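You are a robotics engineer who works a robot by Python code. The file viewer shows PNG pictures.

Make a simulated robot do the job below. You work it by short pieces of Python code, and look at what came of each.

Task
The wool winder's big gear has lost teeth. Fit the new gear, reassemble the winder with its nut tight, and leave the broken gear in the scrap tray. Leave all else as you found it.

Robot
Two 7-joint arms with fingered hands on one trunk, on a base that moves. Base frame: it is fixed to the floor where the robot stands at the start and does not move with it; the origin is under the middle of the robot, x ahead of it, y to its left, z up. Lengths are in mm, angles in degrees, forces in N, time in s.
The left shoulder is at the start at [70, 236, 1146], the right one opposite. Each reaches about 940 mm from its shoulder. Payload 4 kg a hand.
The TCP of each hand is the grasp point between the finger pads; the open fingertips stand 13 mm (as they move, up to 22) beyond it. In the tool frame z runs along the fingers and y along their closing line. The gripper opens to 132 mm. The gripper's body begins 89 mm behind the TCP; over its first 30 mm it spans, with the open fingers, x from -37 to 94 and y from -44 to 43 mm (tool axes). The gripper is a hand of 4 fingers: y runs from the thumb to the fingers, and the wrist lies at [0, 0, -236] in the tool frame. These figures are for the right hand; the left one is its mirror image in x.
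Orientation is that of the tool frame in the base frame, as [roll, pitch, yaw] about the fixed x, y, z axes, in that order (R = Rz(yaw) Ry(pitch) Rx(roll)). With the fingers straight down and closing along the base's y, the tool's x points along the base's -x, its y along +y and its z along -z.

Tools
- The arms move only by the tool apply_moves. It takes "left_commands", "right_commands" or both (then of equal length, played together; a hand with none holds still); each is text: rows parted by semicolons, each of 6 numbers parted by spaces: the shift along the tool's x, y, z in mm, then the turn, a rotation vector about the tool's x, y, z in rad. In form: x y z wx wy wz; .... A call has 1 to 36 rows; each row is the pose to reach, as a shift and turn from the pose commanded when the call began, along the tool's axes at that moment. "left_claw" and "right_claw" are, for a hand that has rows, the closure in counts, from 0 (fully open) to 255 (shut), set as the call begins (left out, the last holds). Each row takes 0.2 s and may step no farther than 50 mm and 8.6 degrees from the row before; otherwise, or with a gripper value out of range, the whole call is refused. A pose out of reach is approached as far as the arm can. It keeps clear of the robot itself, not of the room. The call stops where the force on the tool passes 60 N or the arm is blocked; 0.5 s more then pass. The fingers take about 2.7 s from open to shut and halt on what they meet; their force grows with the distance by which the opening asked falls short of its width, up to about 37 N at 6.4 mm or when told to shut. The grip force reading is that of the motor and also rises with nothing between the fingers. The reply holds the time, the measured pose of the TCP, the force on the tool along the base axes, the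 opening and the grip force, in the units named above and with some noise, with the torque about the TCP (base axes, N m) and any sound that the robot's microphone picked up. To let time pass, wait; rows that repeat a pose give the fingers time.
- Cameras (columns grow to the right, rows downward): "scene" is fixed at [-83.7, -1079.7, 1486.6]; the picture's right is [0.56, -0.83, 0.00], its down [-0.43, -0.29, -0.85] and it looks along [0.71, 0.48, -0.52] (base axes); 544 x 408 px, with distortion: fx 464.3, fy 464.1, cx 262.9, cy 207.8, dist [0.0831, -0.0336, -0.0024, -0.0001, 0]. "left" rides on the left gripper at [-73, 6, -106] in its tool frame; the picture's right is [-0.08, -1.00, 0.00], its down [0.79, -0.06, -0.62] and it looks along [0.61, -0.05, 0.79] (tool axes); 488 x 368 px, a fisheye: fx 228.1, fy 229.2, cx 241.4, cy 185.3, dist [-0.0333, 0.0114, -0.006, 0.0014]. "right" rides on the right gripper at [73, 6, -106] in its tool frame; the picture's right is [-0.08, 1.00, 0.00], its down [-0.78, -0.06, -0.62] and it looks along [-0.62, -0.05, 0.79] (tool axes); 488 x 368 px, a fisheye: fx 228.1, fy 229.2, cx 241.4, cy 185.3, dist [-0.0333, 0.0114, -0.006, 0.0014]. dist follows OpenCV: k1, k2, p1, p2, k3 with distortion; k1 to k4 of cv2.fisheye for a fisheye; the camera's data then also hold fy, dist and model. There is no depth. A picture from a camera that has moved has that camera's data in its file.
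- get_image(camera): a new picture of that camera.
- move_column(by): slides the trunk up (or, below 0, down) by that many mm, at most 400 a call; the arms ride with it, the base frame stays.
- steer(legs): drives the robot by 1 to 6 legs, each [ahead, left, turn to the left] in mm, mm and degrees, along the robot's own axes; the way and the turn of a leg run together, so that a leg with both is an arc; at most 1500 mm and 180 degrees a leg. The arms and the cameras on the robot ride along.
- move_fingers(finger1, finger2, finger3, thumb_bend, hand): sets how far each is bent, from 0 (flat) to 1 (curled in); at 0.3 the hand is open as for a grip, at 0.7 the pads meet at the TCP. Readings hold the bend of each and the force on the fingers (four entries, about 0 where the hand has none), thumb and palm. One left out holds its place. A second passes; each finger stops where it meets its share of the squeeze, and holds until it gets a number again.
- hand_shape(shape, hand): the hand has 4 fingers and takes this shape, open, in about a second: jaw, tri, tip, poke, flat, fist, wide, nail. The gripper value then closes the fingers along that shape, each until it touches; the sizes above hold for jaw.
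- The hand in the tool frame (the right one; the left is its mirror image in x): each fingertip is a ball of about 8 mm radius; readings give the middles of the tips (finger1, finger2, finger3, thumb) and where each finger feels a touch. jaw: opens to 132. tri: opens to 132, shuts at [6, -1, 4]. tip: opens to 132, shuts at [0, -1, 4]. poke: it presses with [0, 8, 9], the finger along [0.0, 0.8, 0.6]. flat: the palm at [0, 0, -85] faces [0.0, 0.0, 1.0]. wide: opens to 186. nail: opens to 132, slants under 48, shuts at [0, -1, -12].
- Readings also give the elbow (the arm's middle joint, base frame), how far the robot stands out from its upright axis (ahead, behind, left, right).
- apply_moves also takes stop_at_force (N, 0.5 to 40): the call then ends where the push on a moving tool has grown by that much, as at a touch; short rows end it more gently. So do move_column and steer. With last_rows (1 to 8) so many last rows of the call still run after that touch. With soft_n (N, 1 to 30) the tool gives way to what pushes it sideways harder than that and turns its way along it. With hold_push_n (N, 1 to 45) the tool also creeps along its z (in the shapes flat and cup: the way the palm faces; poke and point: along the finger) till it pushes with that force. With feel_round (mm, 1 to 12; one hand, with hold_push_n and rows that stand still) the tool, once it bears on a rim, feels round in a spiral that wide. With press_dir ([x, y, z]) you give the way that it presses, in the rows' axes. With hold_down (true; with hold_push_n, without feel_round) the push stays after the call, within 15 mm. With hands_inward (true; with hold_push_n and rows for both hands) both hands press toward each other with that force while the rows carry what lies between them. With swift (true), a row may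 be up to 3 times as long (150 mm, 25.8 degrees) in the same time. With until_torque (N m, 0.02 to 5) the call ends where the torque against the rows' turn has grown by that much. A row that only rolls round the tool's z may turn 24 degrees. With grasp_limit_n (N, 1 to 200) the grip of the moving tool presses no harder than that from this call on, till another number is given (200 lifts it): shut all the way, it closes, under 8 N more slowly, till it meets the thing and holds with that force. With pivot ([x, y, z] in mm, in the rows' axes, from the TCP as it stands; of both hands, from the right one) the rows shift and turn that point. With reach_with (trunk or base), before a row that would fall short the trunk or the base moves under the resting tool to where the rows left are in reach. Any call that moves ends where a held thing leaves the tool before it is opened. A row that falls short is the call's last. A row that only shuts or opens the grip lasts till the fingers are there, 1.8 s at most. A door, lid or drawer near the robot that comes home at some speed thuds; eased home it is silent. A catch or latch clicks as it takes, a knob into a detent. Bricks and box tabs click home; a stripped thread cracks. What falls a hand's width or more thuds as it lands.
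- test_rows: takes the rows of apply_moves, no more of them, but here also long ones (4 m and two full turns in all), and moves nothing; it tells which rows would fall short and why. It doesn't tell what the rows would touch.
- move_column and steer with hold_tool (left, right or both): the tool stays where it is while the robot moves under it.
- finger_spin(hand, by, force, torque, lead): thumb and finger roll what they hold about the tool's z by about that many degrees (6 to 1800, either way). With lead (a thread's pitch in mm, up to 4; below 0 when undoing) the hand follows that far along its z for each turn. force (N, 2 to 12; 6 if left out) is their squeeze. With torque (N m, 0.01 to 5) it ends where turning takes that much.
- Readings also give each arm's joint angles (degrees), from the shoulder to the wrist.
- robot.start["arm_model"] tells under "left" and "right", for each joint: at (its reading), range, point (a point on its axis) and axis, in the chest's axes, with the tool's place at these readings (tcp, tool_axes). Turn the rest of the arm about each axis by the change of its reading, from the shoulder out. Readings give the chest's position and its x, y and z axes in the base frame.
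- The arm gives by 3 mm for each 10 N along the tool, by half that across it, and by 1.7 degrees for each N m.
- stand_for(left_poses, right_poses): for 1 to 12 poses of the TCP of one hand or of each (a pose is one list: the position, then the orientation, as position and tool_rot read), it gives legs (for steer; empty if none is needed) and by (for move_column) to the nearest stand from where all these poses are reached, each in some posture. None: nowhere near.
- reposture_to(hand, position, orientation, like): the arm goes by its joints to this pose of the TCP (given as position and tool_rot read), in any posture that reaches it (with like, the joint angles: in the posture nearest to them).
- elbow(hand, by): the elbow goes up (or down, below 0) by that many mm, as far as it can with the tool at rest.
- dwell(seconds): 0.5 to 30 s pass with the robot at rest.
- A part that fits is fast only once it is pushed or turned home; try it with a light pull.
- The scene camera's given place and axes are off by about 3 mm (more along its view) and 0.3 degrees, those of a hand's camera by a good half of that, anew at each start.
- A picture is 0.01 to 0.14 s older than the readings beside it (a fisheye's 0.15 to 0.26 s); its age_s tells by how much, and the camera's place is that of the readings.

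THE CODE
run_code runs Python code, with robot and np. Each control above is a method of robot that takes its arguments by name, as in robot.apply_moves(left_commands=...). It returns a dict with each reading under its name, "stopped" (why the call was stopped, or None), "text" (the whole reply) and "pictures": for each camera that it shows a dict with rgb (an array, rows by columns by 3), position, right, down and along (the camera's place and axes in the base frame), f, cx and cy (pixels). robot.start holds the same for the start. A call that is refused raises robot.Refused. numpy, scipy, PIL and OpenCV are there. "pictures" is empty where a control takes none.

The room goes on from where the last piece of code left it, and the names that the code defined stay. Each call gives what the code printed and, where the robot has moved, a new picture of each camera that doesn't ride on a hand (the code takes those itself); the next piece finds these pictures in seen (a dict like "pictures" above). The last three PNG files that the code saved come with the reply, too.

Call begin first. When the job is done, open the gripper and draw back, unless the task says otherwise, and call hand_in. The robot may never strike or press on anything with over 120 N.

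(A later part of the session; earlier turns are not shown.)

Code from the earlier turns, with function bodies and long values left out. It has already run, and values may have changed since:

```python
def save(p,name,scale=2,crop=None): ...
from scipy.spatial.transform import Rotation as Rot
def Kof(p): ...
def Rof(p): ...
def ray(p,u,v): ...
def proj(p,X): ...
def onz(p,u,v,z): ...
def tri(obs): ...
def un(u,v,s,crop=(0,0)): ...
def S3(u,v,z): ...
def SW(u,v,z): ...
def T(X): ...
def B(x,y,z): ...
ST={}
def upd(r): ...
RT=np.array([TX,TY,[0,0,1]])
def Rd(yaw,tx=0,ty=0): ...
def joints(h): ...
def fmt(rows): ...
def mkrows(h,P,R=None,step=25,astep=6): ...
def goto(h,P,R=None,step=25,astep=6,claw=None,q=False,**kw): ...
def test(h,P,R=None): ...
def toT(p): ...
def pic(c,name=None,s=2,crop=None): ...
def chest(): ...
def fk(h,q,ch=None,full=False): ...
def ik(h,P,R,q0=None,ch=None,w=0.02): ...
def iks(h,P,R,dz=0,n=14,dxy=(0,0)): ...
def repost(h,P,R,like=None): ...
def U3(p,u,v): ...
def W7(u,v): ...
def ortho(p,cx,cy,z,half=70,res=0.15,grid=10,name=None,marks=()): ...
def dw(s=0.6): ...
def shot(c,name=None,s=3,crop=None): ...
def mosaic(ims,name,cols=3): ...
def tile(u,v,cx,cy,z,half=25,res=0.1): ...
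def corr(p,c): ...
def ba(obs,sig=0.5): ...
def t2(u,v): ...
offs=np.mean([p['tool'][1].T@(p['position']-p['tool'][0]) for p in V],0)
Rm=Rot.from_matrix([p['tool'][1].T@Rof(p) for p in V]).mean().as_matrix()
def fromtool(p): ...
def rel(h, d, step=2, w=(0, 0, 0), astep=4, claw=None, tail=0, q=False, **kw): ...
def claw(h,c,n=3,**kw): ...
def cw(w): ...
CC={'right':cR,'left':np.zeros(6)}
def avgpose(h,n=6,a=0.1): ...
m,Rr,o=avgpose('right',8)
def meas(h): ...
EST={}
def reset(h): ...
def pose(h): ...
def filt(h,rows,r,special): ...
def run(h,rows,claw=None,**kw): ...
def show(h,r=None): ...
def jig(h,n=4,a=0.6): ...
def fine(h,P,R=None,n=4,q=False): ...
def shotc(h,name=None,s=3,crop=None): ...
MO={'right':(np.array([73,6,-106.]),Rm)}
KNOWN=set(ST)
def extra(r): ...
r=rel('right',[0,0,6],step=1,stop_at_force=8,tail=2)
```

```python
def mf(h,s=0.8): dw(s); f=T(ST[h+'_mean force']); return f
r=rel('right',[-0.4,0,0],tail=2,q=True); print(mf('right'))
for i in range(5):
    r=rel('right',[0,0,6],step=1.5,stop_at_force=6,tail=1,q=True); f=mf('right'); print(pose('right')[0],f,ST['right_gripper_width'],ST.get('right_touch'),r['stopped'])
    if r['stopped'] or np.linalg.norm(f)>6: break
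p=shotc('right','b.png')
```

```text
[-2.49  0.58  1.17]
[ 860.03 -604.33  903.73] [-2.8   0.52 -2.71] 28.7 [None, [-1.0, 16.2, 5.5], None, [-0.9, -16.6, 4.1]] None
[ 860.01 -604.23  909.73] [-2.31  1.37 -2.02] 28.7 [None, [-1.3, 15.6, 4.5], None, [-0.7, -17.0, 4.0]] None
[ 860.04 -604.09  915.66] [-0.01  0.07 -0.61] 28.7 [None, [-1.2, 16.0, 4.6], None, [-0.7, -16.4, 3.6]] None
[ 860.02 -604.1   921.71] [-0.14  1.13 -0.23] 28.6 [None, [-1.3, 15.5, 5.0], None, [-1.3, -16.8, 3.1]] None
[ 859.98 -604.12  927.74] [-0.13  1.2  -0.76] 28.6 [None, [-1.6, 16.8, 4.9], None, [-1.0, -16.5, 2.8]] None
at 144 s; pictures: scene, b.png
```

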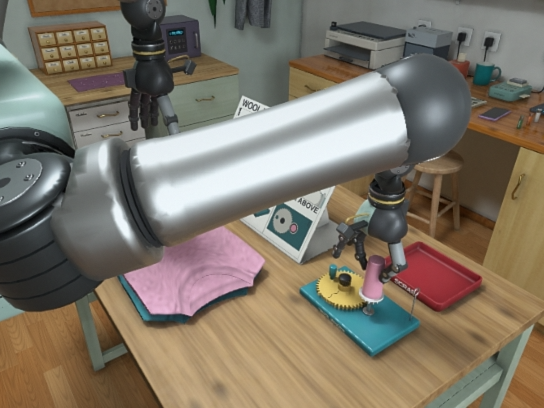

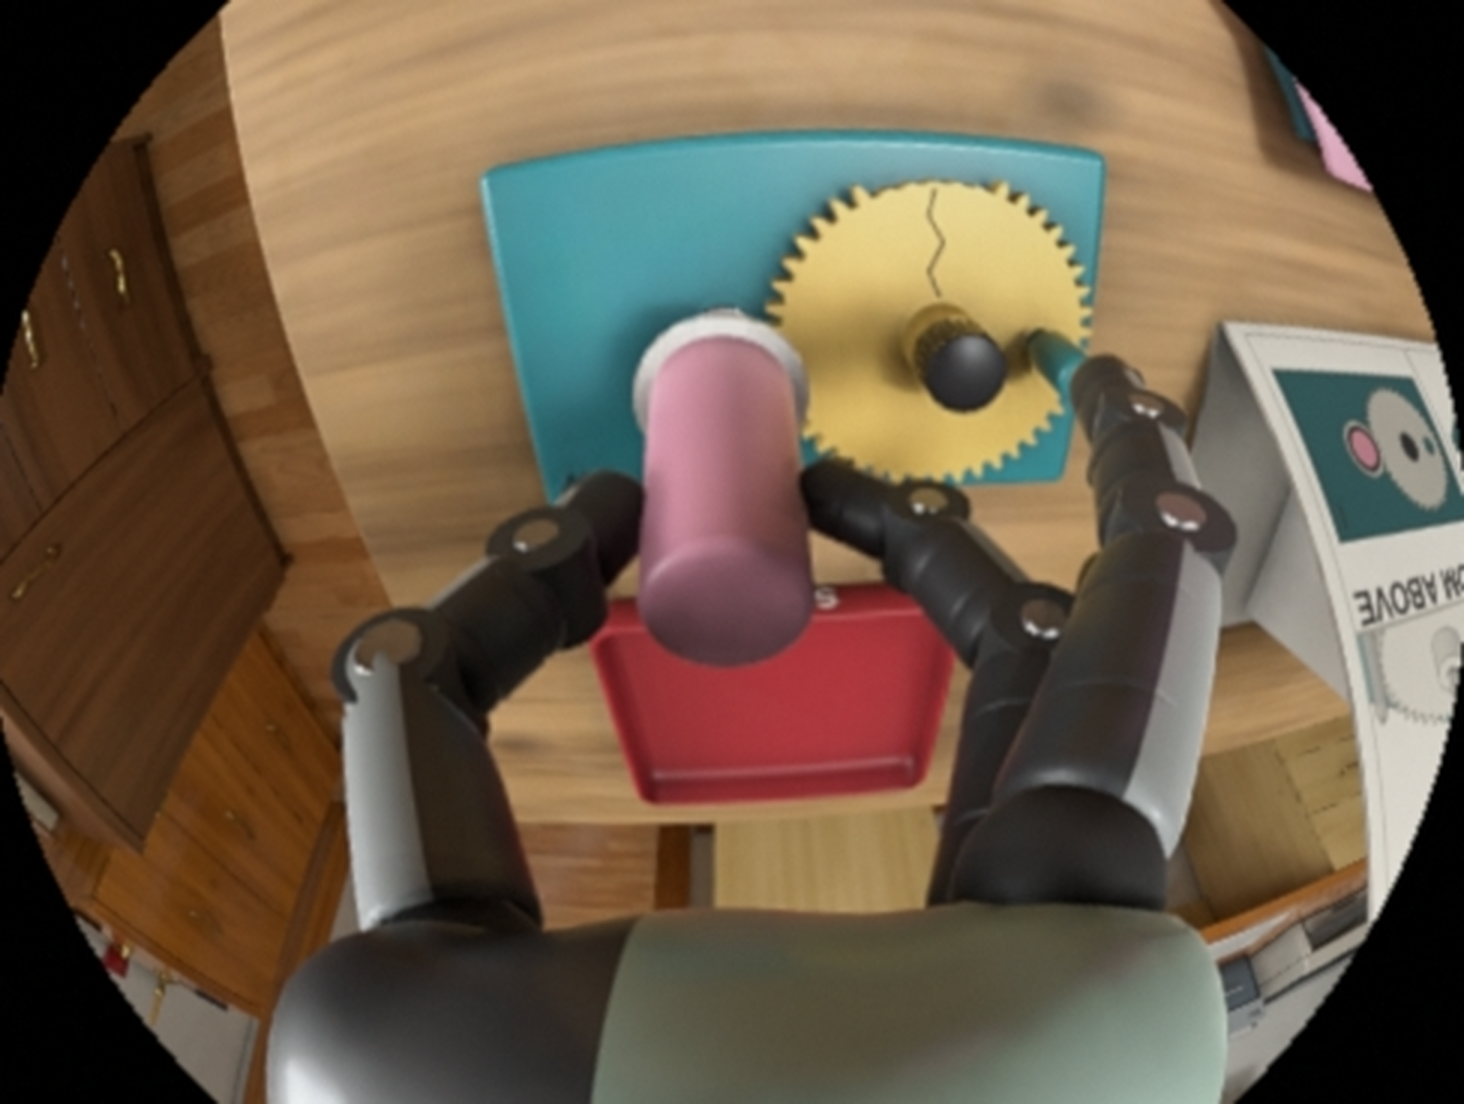

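```python
SPa=p
for i in range(4):
    r=rel('right',[0,0,9],step=2,stop_at_force=6,tail=1,q=True); f=mf('right'); print(pose('right')[0],f,ST['right_gripper_width'],ST.get('right_touch'),r['stopped'])
    if r['stopped'] or np.linalg.norm(f)>6: break
SPb=shotc('right','b.png')
s=pic('scene','s.png',7,(290,220,440,360))
```

```text
[ 859.94 -604.18  936.62] [ 0.26  1.67 -1.02] 28.6 [None, [-0.8, 16.9, 5.0], None, [-0.7, -15.4, 2.8]] None
[ 859.92 -604.2   945.62] [ 0.06  0.   -0.43] 28.6 [None, [-1.5, 15.9, 4.1], None, [-0.9, -16.1, 3.0]] None
[ 860.   -604.23  954.61] [ 0.03  0.45 -0.75] 28.9 [None, [-0.7, 15.9, 5.0], None, [-1.4, -17.0, 2.6]] None
[ 859.94 -604.28  963.56] [ 0.05 -0.08 -0.39] 28.9 [None, [-1.0, 15.5, 4.7], None, [-1.4, -15.9, 2.7]] None
at 154 s; pictures: scene, b.png, s.png
```

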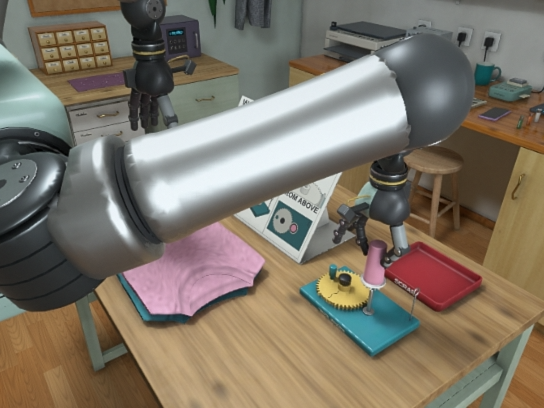

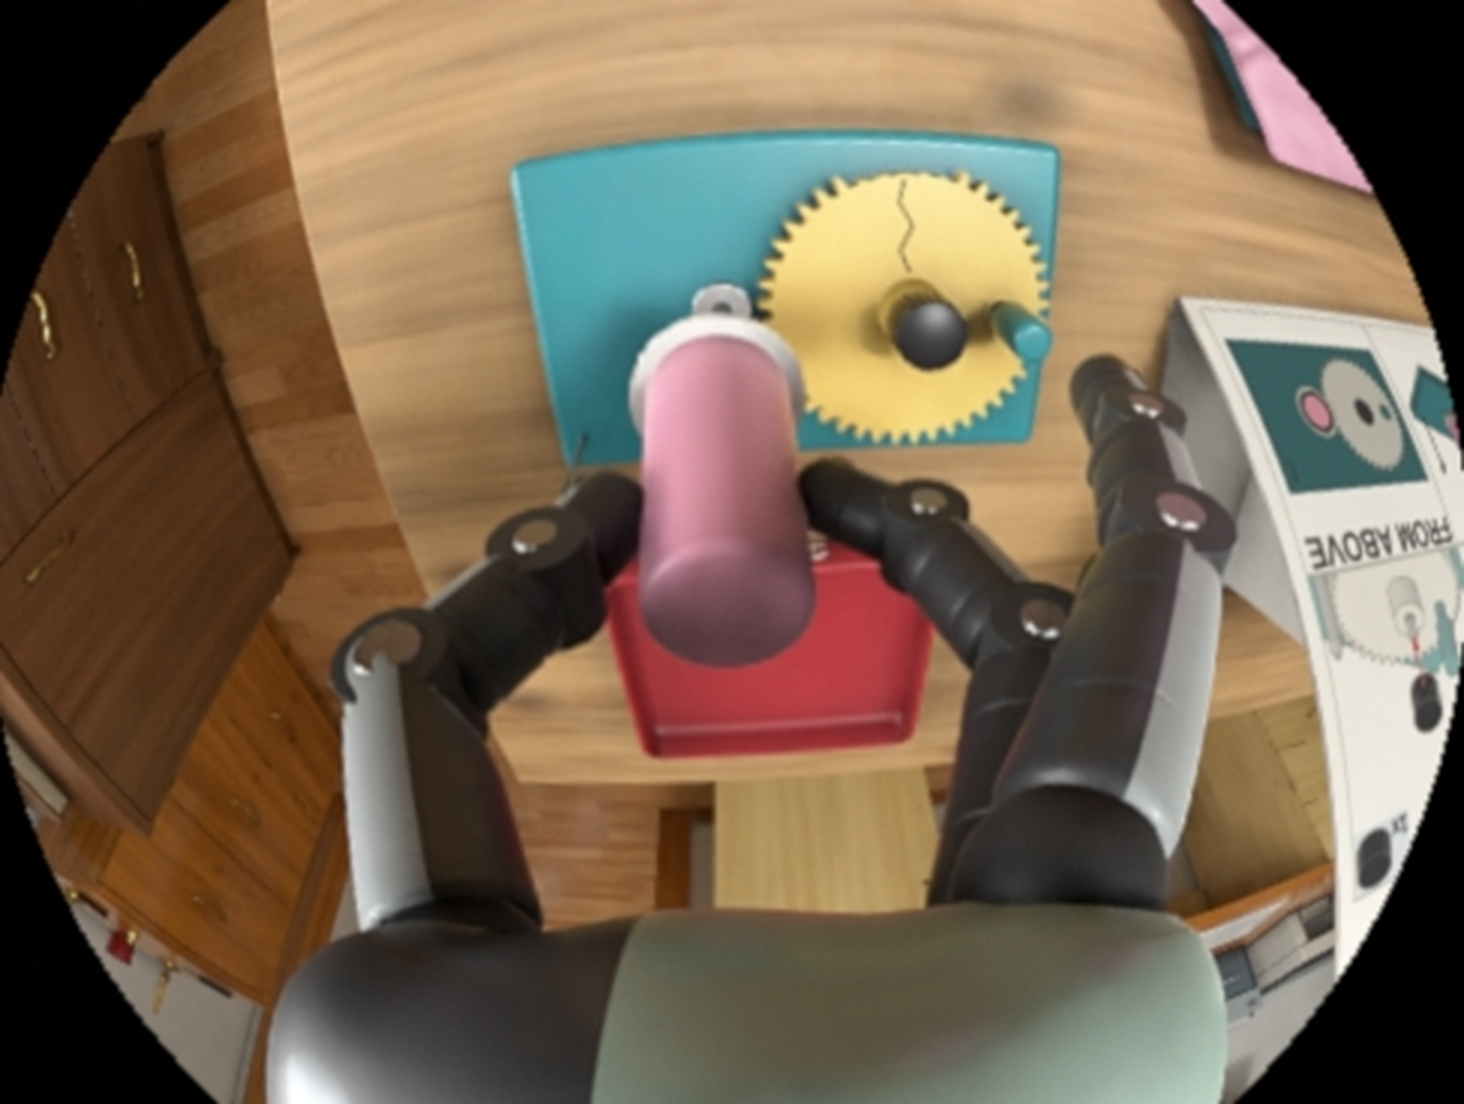

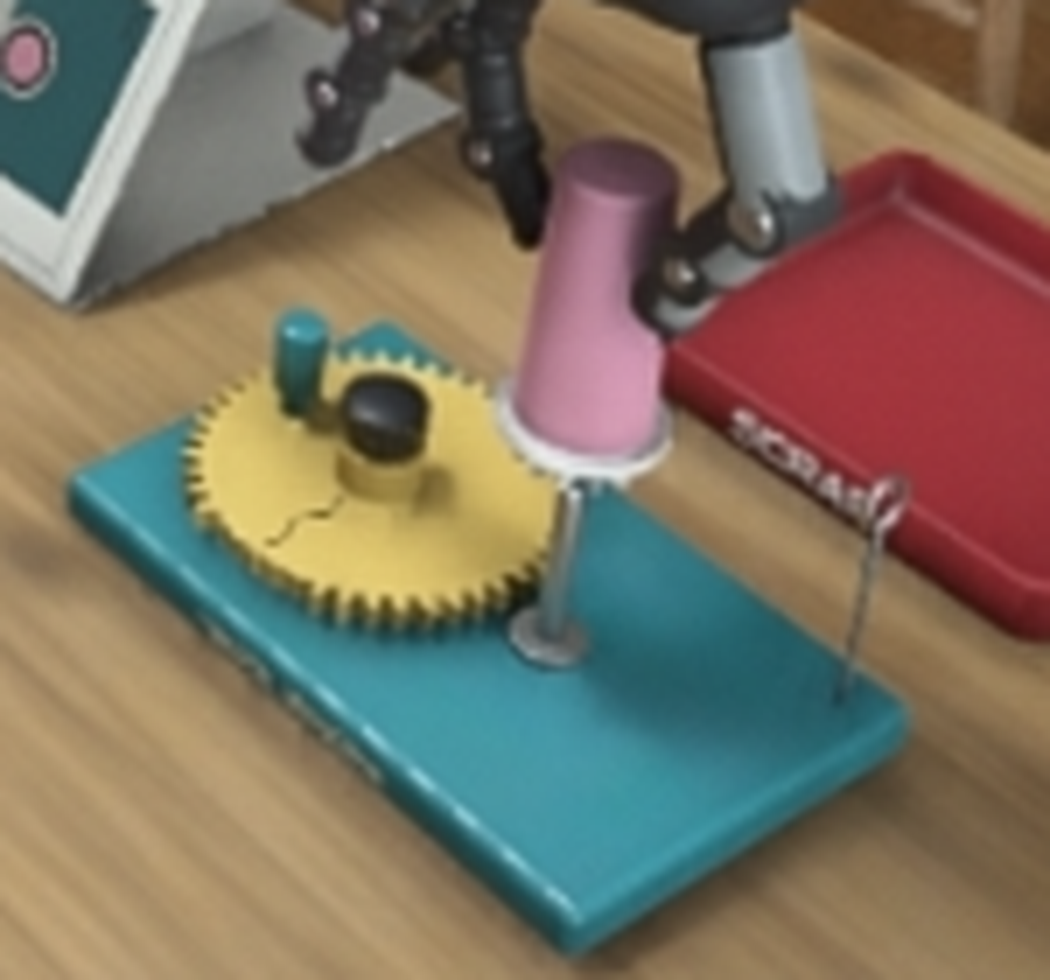

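```python
rel('right',[0,0,18],step=3,stop_at_force=6,tail=1)
goto('right',[700,-690,981],Rd(180),step=15)
goto('right',[700,-690,886],Rd(180),step=12)
print(mf('right'))
r=rel('right',[0,0,-20],step=0.7,stop_at_force=2.5); extra(r); print(mf('right'))
p=shotc('right','b.png')
```

```text
right est [ 859.78 -604.4   981.6 ] meas [ 857.74 -605.99  982.1 ] rpy [-180.     0.4  179.7] F [-0.49  0.46  0.4 ] tq [0.   0.02 0.02] w 28.9 gf 10.3 | stop: None
right est [ 700.32 -689.8   980.14] meas [ 700.67 -689.59  979.2 ] rpy [-179.7   -0.3  179.8] F [ 0.41  0.9  -0.2 ] tq [-0.01  0.01  0.  ] w 28.9 gf 10.4 | stop: None
right est [ 700.09 -689.68  886.74] meas [ 700.22 -689.23  887.8 ] rpy [-180.     0.3 -179.6] F [ 0.53  0.3  -0.8 ] tq [ 0.01 -0.01 -0.02] w 29.0 gf 9.7 | stop: None
[-0.25 -0.07 -0.7 ]
right est [ 699.36 -690.93  871.  ] meas [ 699.36 -690.93  871.  ] rpy [-179.9    0.3 -179.6] F [-1.21 -0.77 -0.5 ] tq [-0.02  0.02 -0.01] w 29.0 gf 10.2 | stop: stopped in row 26 (right hand): the force on the tool changed by as much as was asked; the commanded pose now lies on the row's line, as far along as the tool got
>> right_touch: [-, [-0.7, 15.0, 4.5], -, [-1.2, -17.5, 4.5]]
>> stopped in row 26 (right hand): the force on the tool changed by as much as was asked; the commanded pose now lies on the row's line, as far along as the tool got
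[-0.11 -0.3   0.07]
at 169 s; pictures: scene, b.png
```

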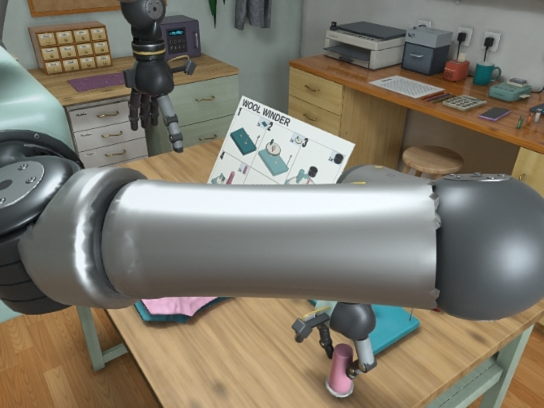

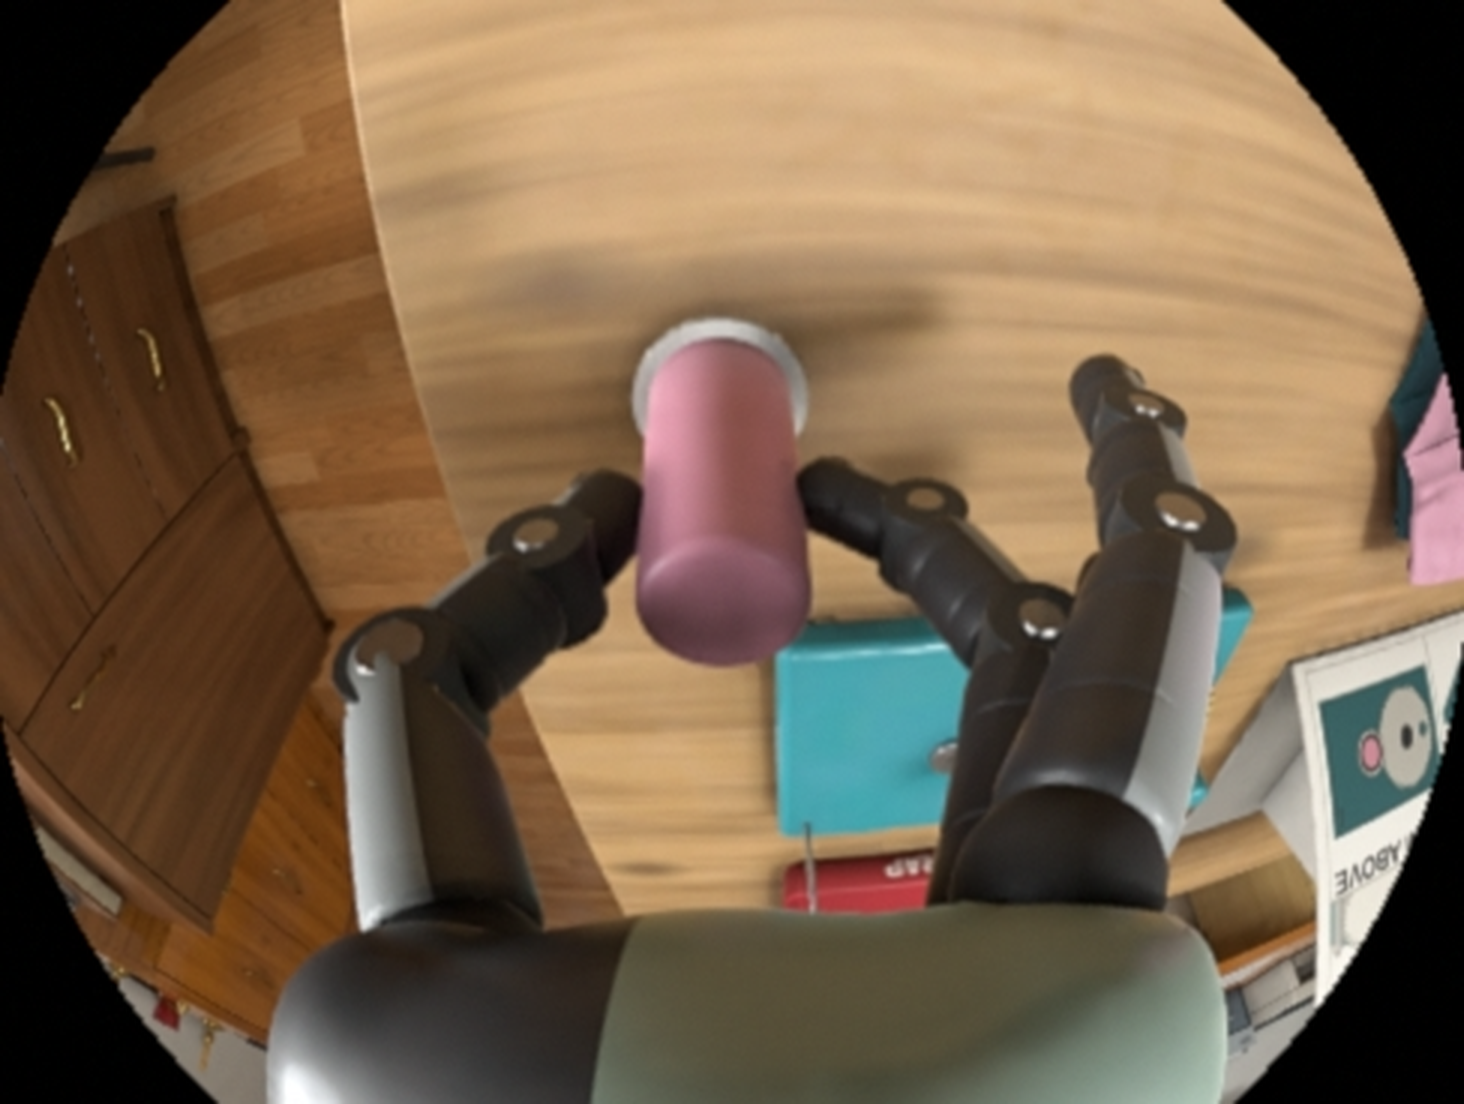

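```python
claw('right',cw(45),n=4); claw('right',cw(65),n=3); show('right')
rel('right',[0,0,75],step=8,tail=1)
SPt=shotc('right')
goto('right',[800,-570,950],Rd(180)); 
goto('right',[860.8,-560,925],Rd(180)); jig('right')
N1=shotc('right','b.png')
mosaic([ortho(SPt,700,-690,892.5,half=25,res=0.1),ortho(N1,861,-534,856,half=25,res=0.1,marks=[(860.8,-534,12)]),ortho(N1,861,-605,822,half=25,res=0.1,marks=[(860.7,-605.2,10)])],'s.png',3)
```

```text
right est [ 699.36 -690.93  871.  ] meas [ 699.92 -689.02  870.8 ] rpy [-180.     0.3 -179.6] F [ 0.11  0.57 -0.3 ] tq [ 0.01 -0.01  0.  ] w 64.5 gf 0.0 | stop: None
right est [ 699.36 -691.39  944.45] meas [ 699.36 -691.79  943.1 ] rpy [-180.     0.3 -179.6] F [-0.16  0.15  0.3 ] tq [-0.03  0.03 -0.03] w 64.5 gf 0.0 | stop: None
right est [ 801.53 -568.58  950.38] meas [ 802.84 -567.37  950.7 ] rpy [-179.9   -0.3 -180. ] F [ 0.39 -0.18  0.8 ] tq [ 0.    0.04 -0.03] w 64.5 gf 0.1 | stop: None
right est [ 860.25 -560.08  924.1 ] meas [ 859.41 -560.2   922.7 ] rpy [-180.    -0.4 -180. ] F [ 0.22 -0.02 -1.2 ] tq [ 0.   -0.01  0.02] w 64.5 gf 0.0 | stop: None
at 183 s; pictures: scene, b.png, s.png
```

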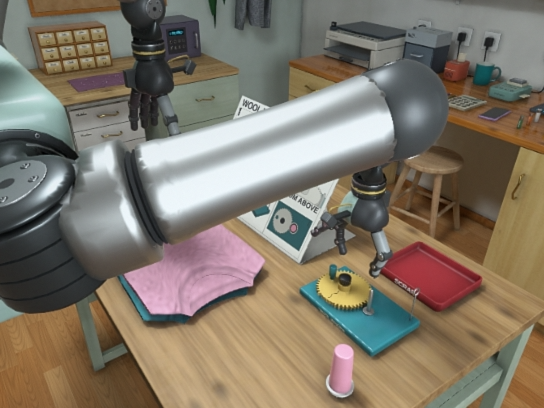

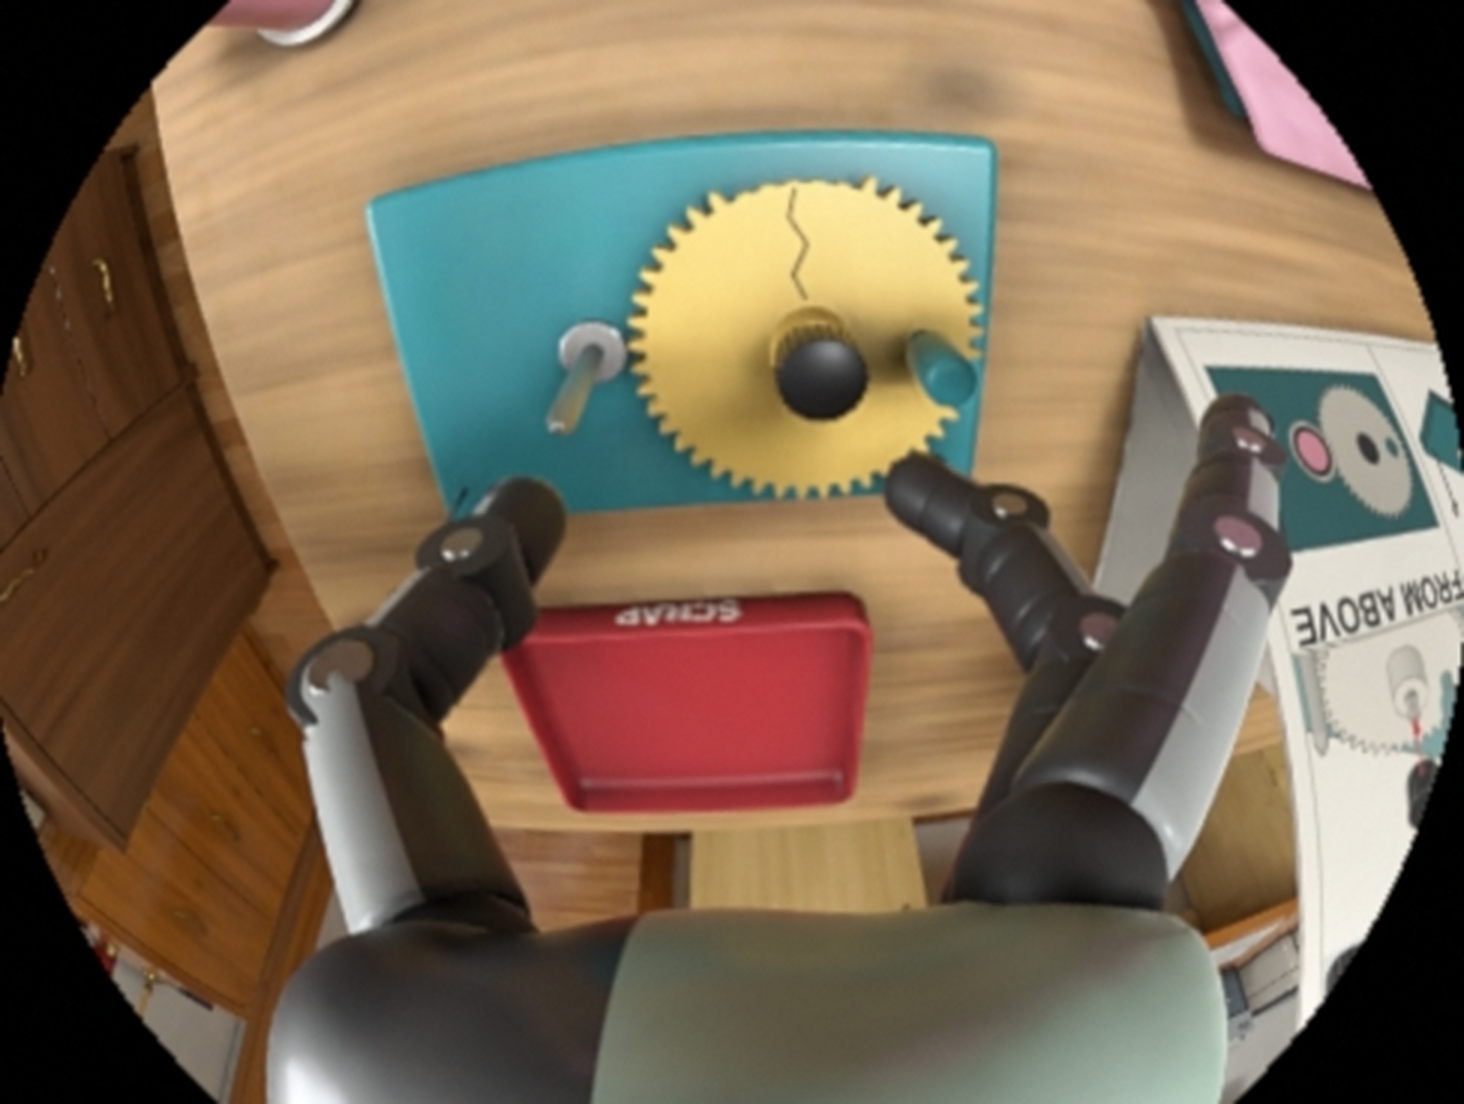

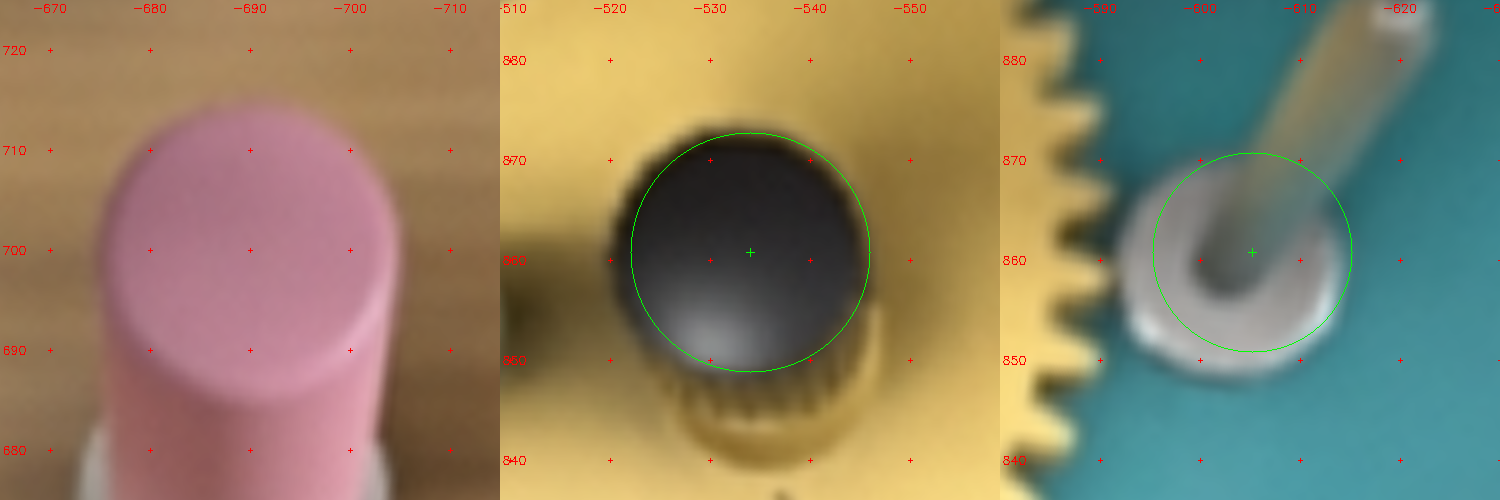

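```python
NV=[N1]
for yaw,P in ((225,[861,-545,925]),(330,[861,-545,925]),(270,[861,-534,905])):
    goto('right',P,Rd(yaw),astep=8,q=True); jig('right',6); show('right'); NV.append(shotc('right'))
mosaic([ortho(p,861,-534,858,half=20,res=0.1,marks=[(860.8,-534,12)]) for p in NV]+[ortho(p,861,-604,822,half=20,res=0.1,marks=[(860.7,-605.2,11)]) for p in NV],'s.png',4)
save(NV[-1],'b.png',3)
```

```text
right est [ 860.53 -546.54  924.85] meas [ 860.57 -546.75  926.4 ] rpy [-180.    -0.2 -135.2] F [ 0.03 -0.95 -0.8 ] tq [0.03 0.   0.03] w 64.5 gf 0.0 | stop: None
right est [ 860.58 -543.55  926.7 ] meas [ 862.33 -543.74  926.6 ] rpy [180.    0.1 -30.1] F [-0.36 -0.46  0.7 ] tq [-0.03 -0.04 -0.03] w 64.5 gf 0.0 | stop: None
right est [ 861.87 -533.88  904.55] meas [ 861.78 -532.84  904.5 ] rpy [-179.7   -0.1  -89.7] F [-0.07 -0.67  0.2 ] tq [-0.01 -0.01 -0.01] w 64.5 gf 0.0 | stop: None
at 202 s; pictures: scene, s.png, b.png
```

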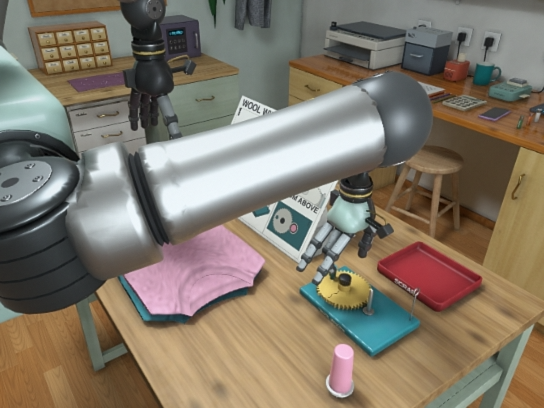

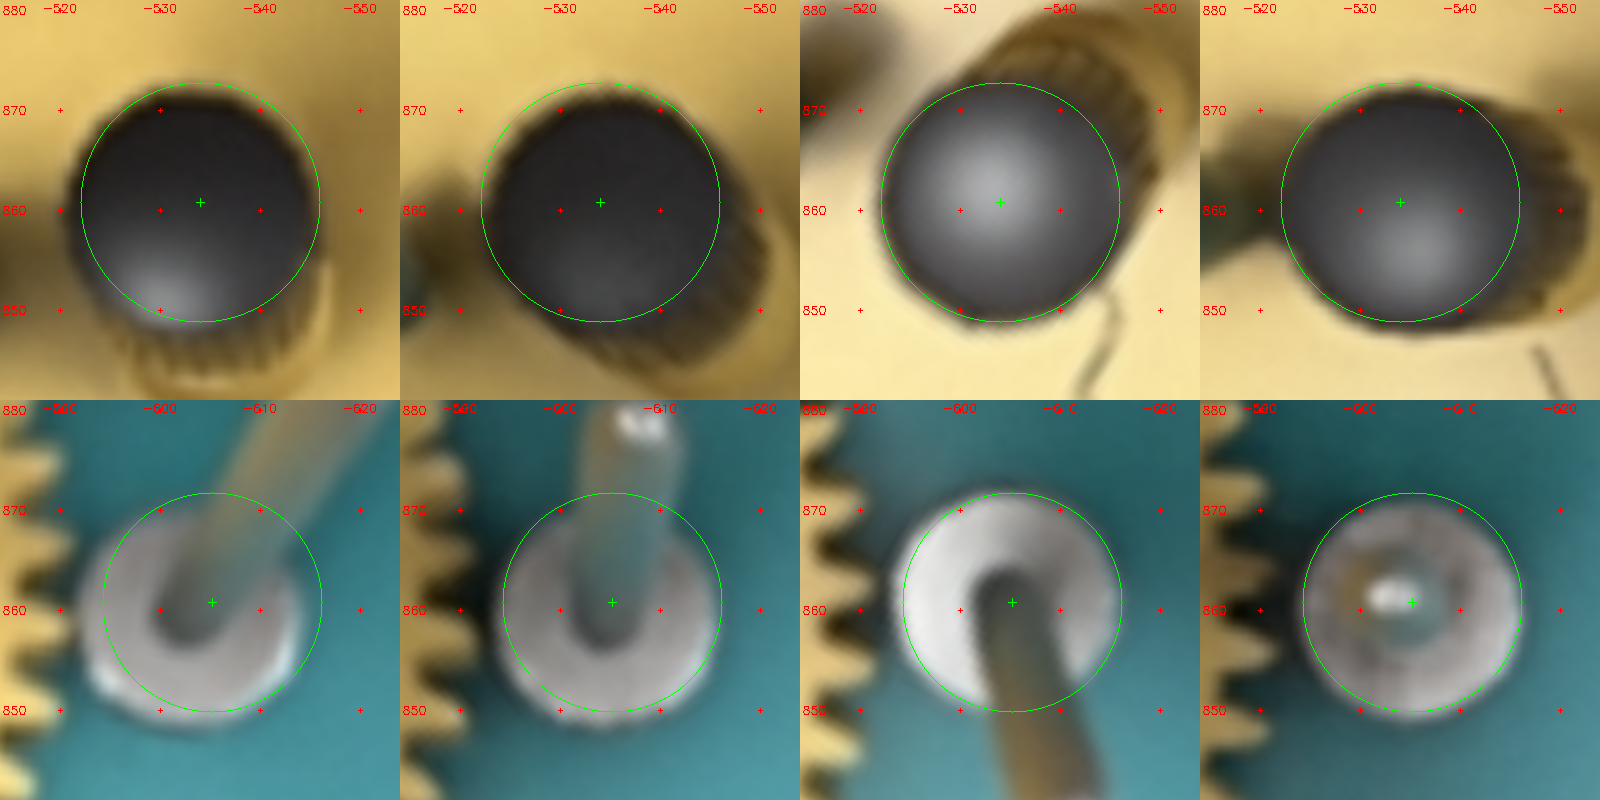

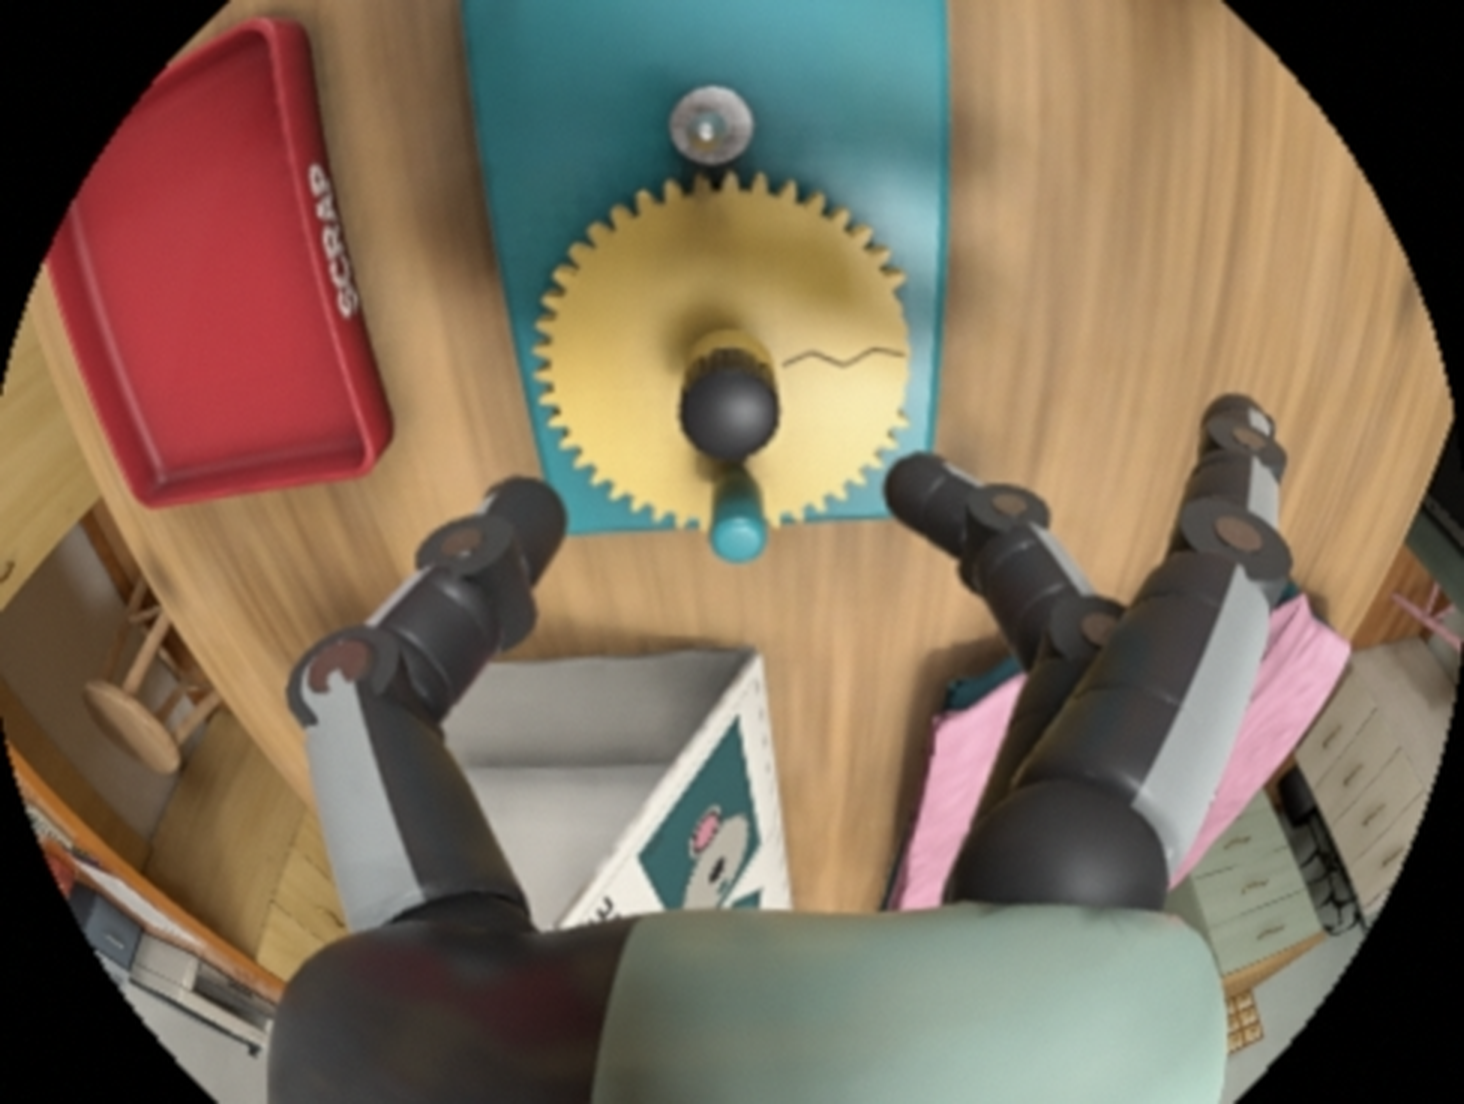

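```python
NUT=np.array([860.0,-534.0])
claw('right',240,n=5); print(ST['right_fingertips'])
goto('right',[870,-534,882],Rd(270),step=6); jig('right',4); z0=pose('right')[0]; print(z0)
r=rel('right',[0,0,-21],step=0.6,stop_at_force=2); extra(r); print(ST['right_fingertips'])
print(mf('right')); rel('right',[0,0,15],step=5); jig('right',6); show('right')
```

```text
[[22.6, 103.3, -13.1], [-0.3, 11.3, 5.3], [-23.0, 101.9, -10.4], [0.0, -13.5, 4.0]]
right est [ 869.95 -533.98  881.99] meas [ 869.63 -533.86  881.9 ] rpy [179.8   0.  -90.2] F [-0.35  0.08  0.3 ] tq [-0.02  0.02 -0.01] w 8.7 gf 0.0 | stop: None
[ 869.84 -534.24  882.12]
right est [ 868.79 -534.17  876.7 ] meas [ 868.79 -534.17  876.7 ] rpy [179.8   0.  -90.2] F [-0.06 -0.13  2.5 ] tq [0.02 0.03 0.05] w 8.2 gf 0.0 | stop: stopped in row 11 (right hand): the force on the tool changed by as much as was asked; the commanded pose now lies on the row's line, as far along as the tool got
>> right_touch: [-, [0.9, 10.3, 14.3], -, -]
>> stopped in row 11 (right hand): the force on the tool changed by as much as was asked; the commanded pose now lies on the row's line, as far along as the tool got
[[22.6, 103.3, -13.1], [-0.8, 11.0, 4.6], [-23.0, 101.9, -10.4], [0.0, -13.5, 4.0]]
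[-0.06 -0.7   2.2 ]
right est [ 870.16 -533.98  891.5 ] meas [ 871.53 -533.79  891.3 ] rpy [179.8   0.  -90.2] F [ 0.5  -0.77 -0.1 ] tq [ 0.03  0.   -0.01] w 7.4 gf 0.1 | stop: None
right est [ 870.78 -534.12  891.72] meas [ 869.16 -533.18  891.8 ] rpy [179.8   0.  -90.2] F [ 0.23 -0.34 -0.2 ] tq [ 0.01 -0.03 -0.03] w 7.4 gf 0.0 | stop: None
at 215 s; pictures: scene
```

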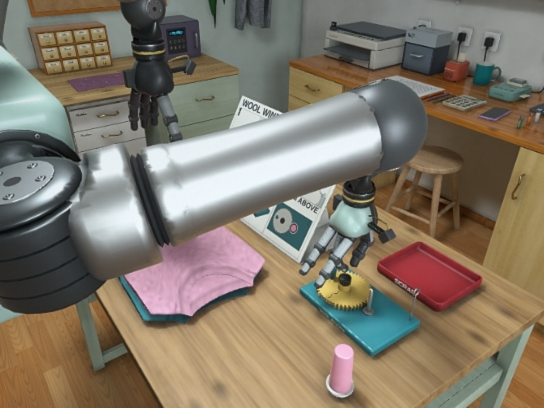

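```python
claw('right',cw(44),n=4)
goto('right',[859.2,-534,875],Rd(270),step=6); jig('right',4)
goto('right',[859.2,-534,855],Rd(270),step=3,stop_at_force=4); 
Ng=shotc('right','b.png')
r=claw('right',255,n=6,grasp_limit_n=12); extra(r); print(mf('right')); show('right'); print(ST['right_fingertips'],ST['right_finger forces'],ST['right_touch'])
Nh=shotc('right','c.png')
```

```text
right est [ 858.93 -533.97  874.95] meas [ 857.   -533.77  874.6 ] rpy [179.8   0.  -90.2] F [ 0.74 -0.26 -0.2 ] tq [ 0.01  0.01 -0.03] w 43.0 gf 0.0 | stop: None
right est [ 859.18 -534.03  854.85] meas [ 859.02 -534.3   853.3 ] rpy [-179.7    0.1  -89.8] F [-0.15 -0.16 -0.1 ] tq [-0.02  0.    0.02] w 43.0 gf 0.2 | stop: None
>> right_touch: [-, [-0.8, 10.3, 6.7], -, [0.4, -14.0, 4.6]]
[ 0.52 -0.62  0.37]
right est [ 859.18 -534.03  854.85] meas [ 858.99 -534.52  853.2 ] rpy [-179.8    0.   -89.9] F [ 1.09 -0.34  0.3 ] tq [-0.   -0.02 -0.02] w 20.7 gf 5.4 | stop: None
[[23.9, 80.7, 2.3], [-0.3, 15.8, 5.1], [-22.8, 80.0, 1.9], [0.0, -22.2, 3.0]] [0.1, 5.7, 0.1, 0.1, 5.9, 0.1] [None, [-0.6, 11.3, 6.2], None, [-0.1, -13.7, 3.6]]
at 227 s; pictures: scene, b.png, c.png
```

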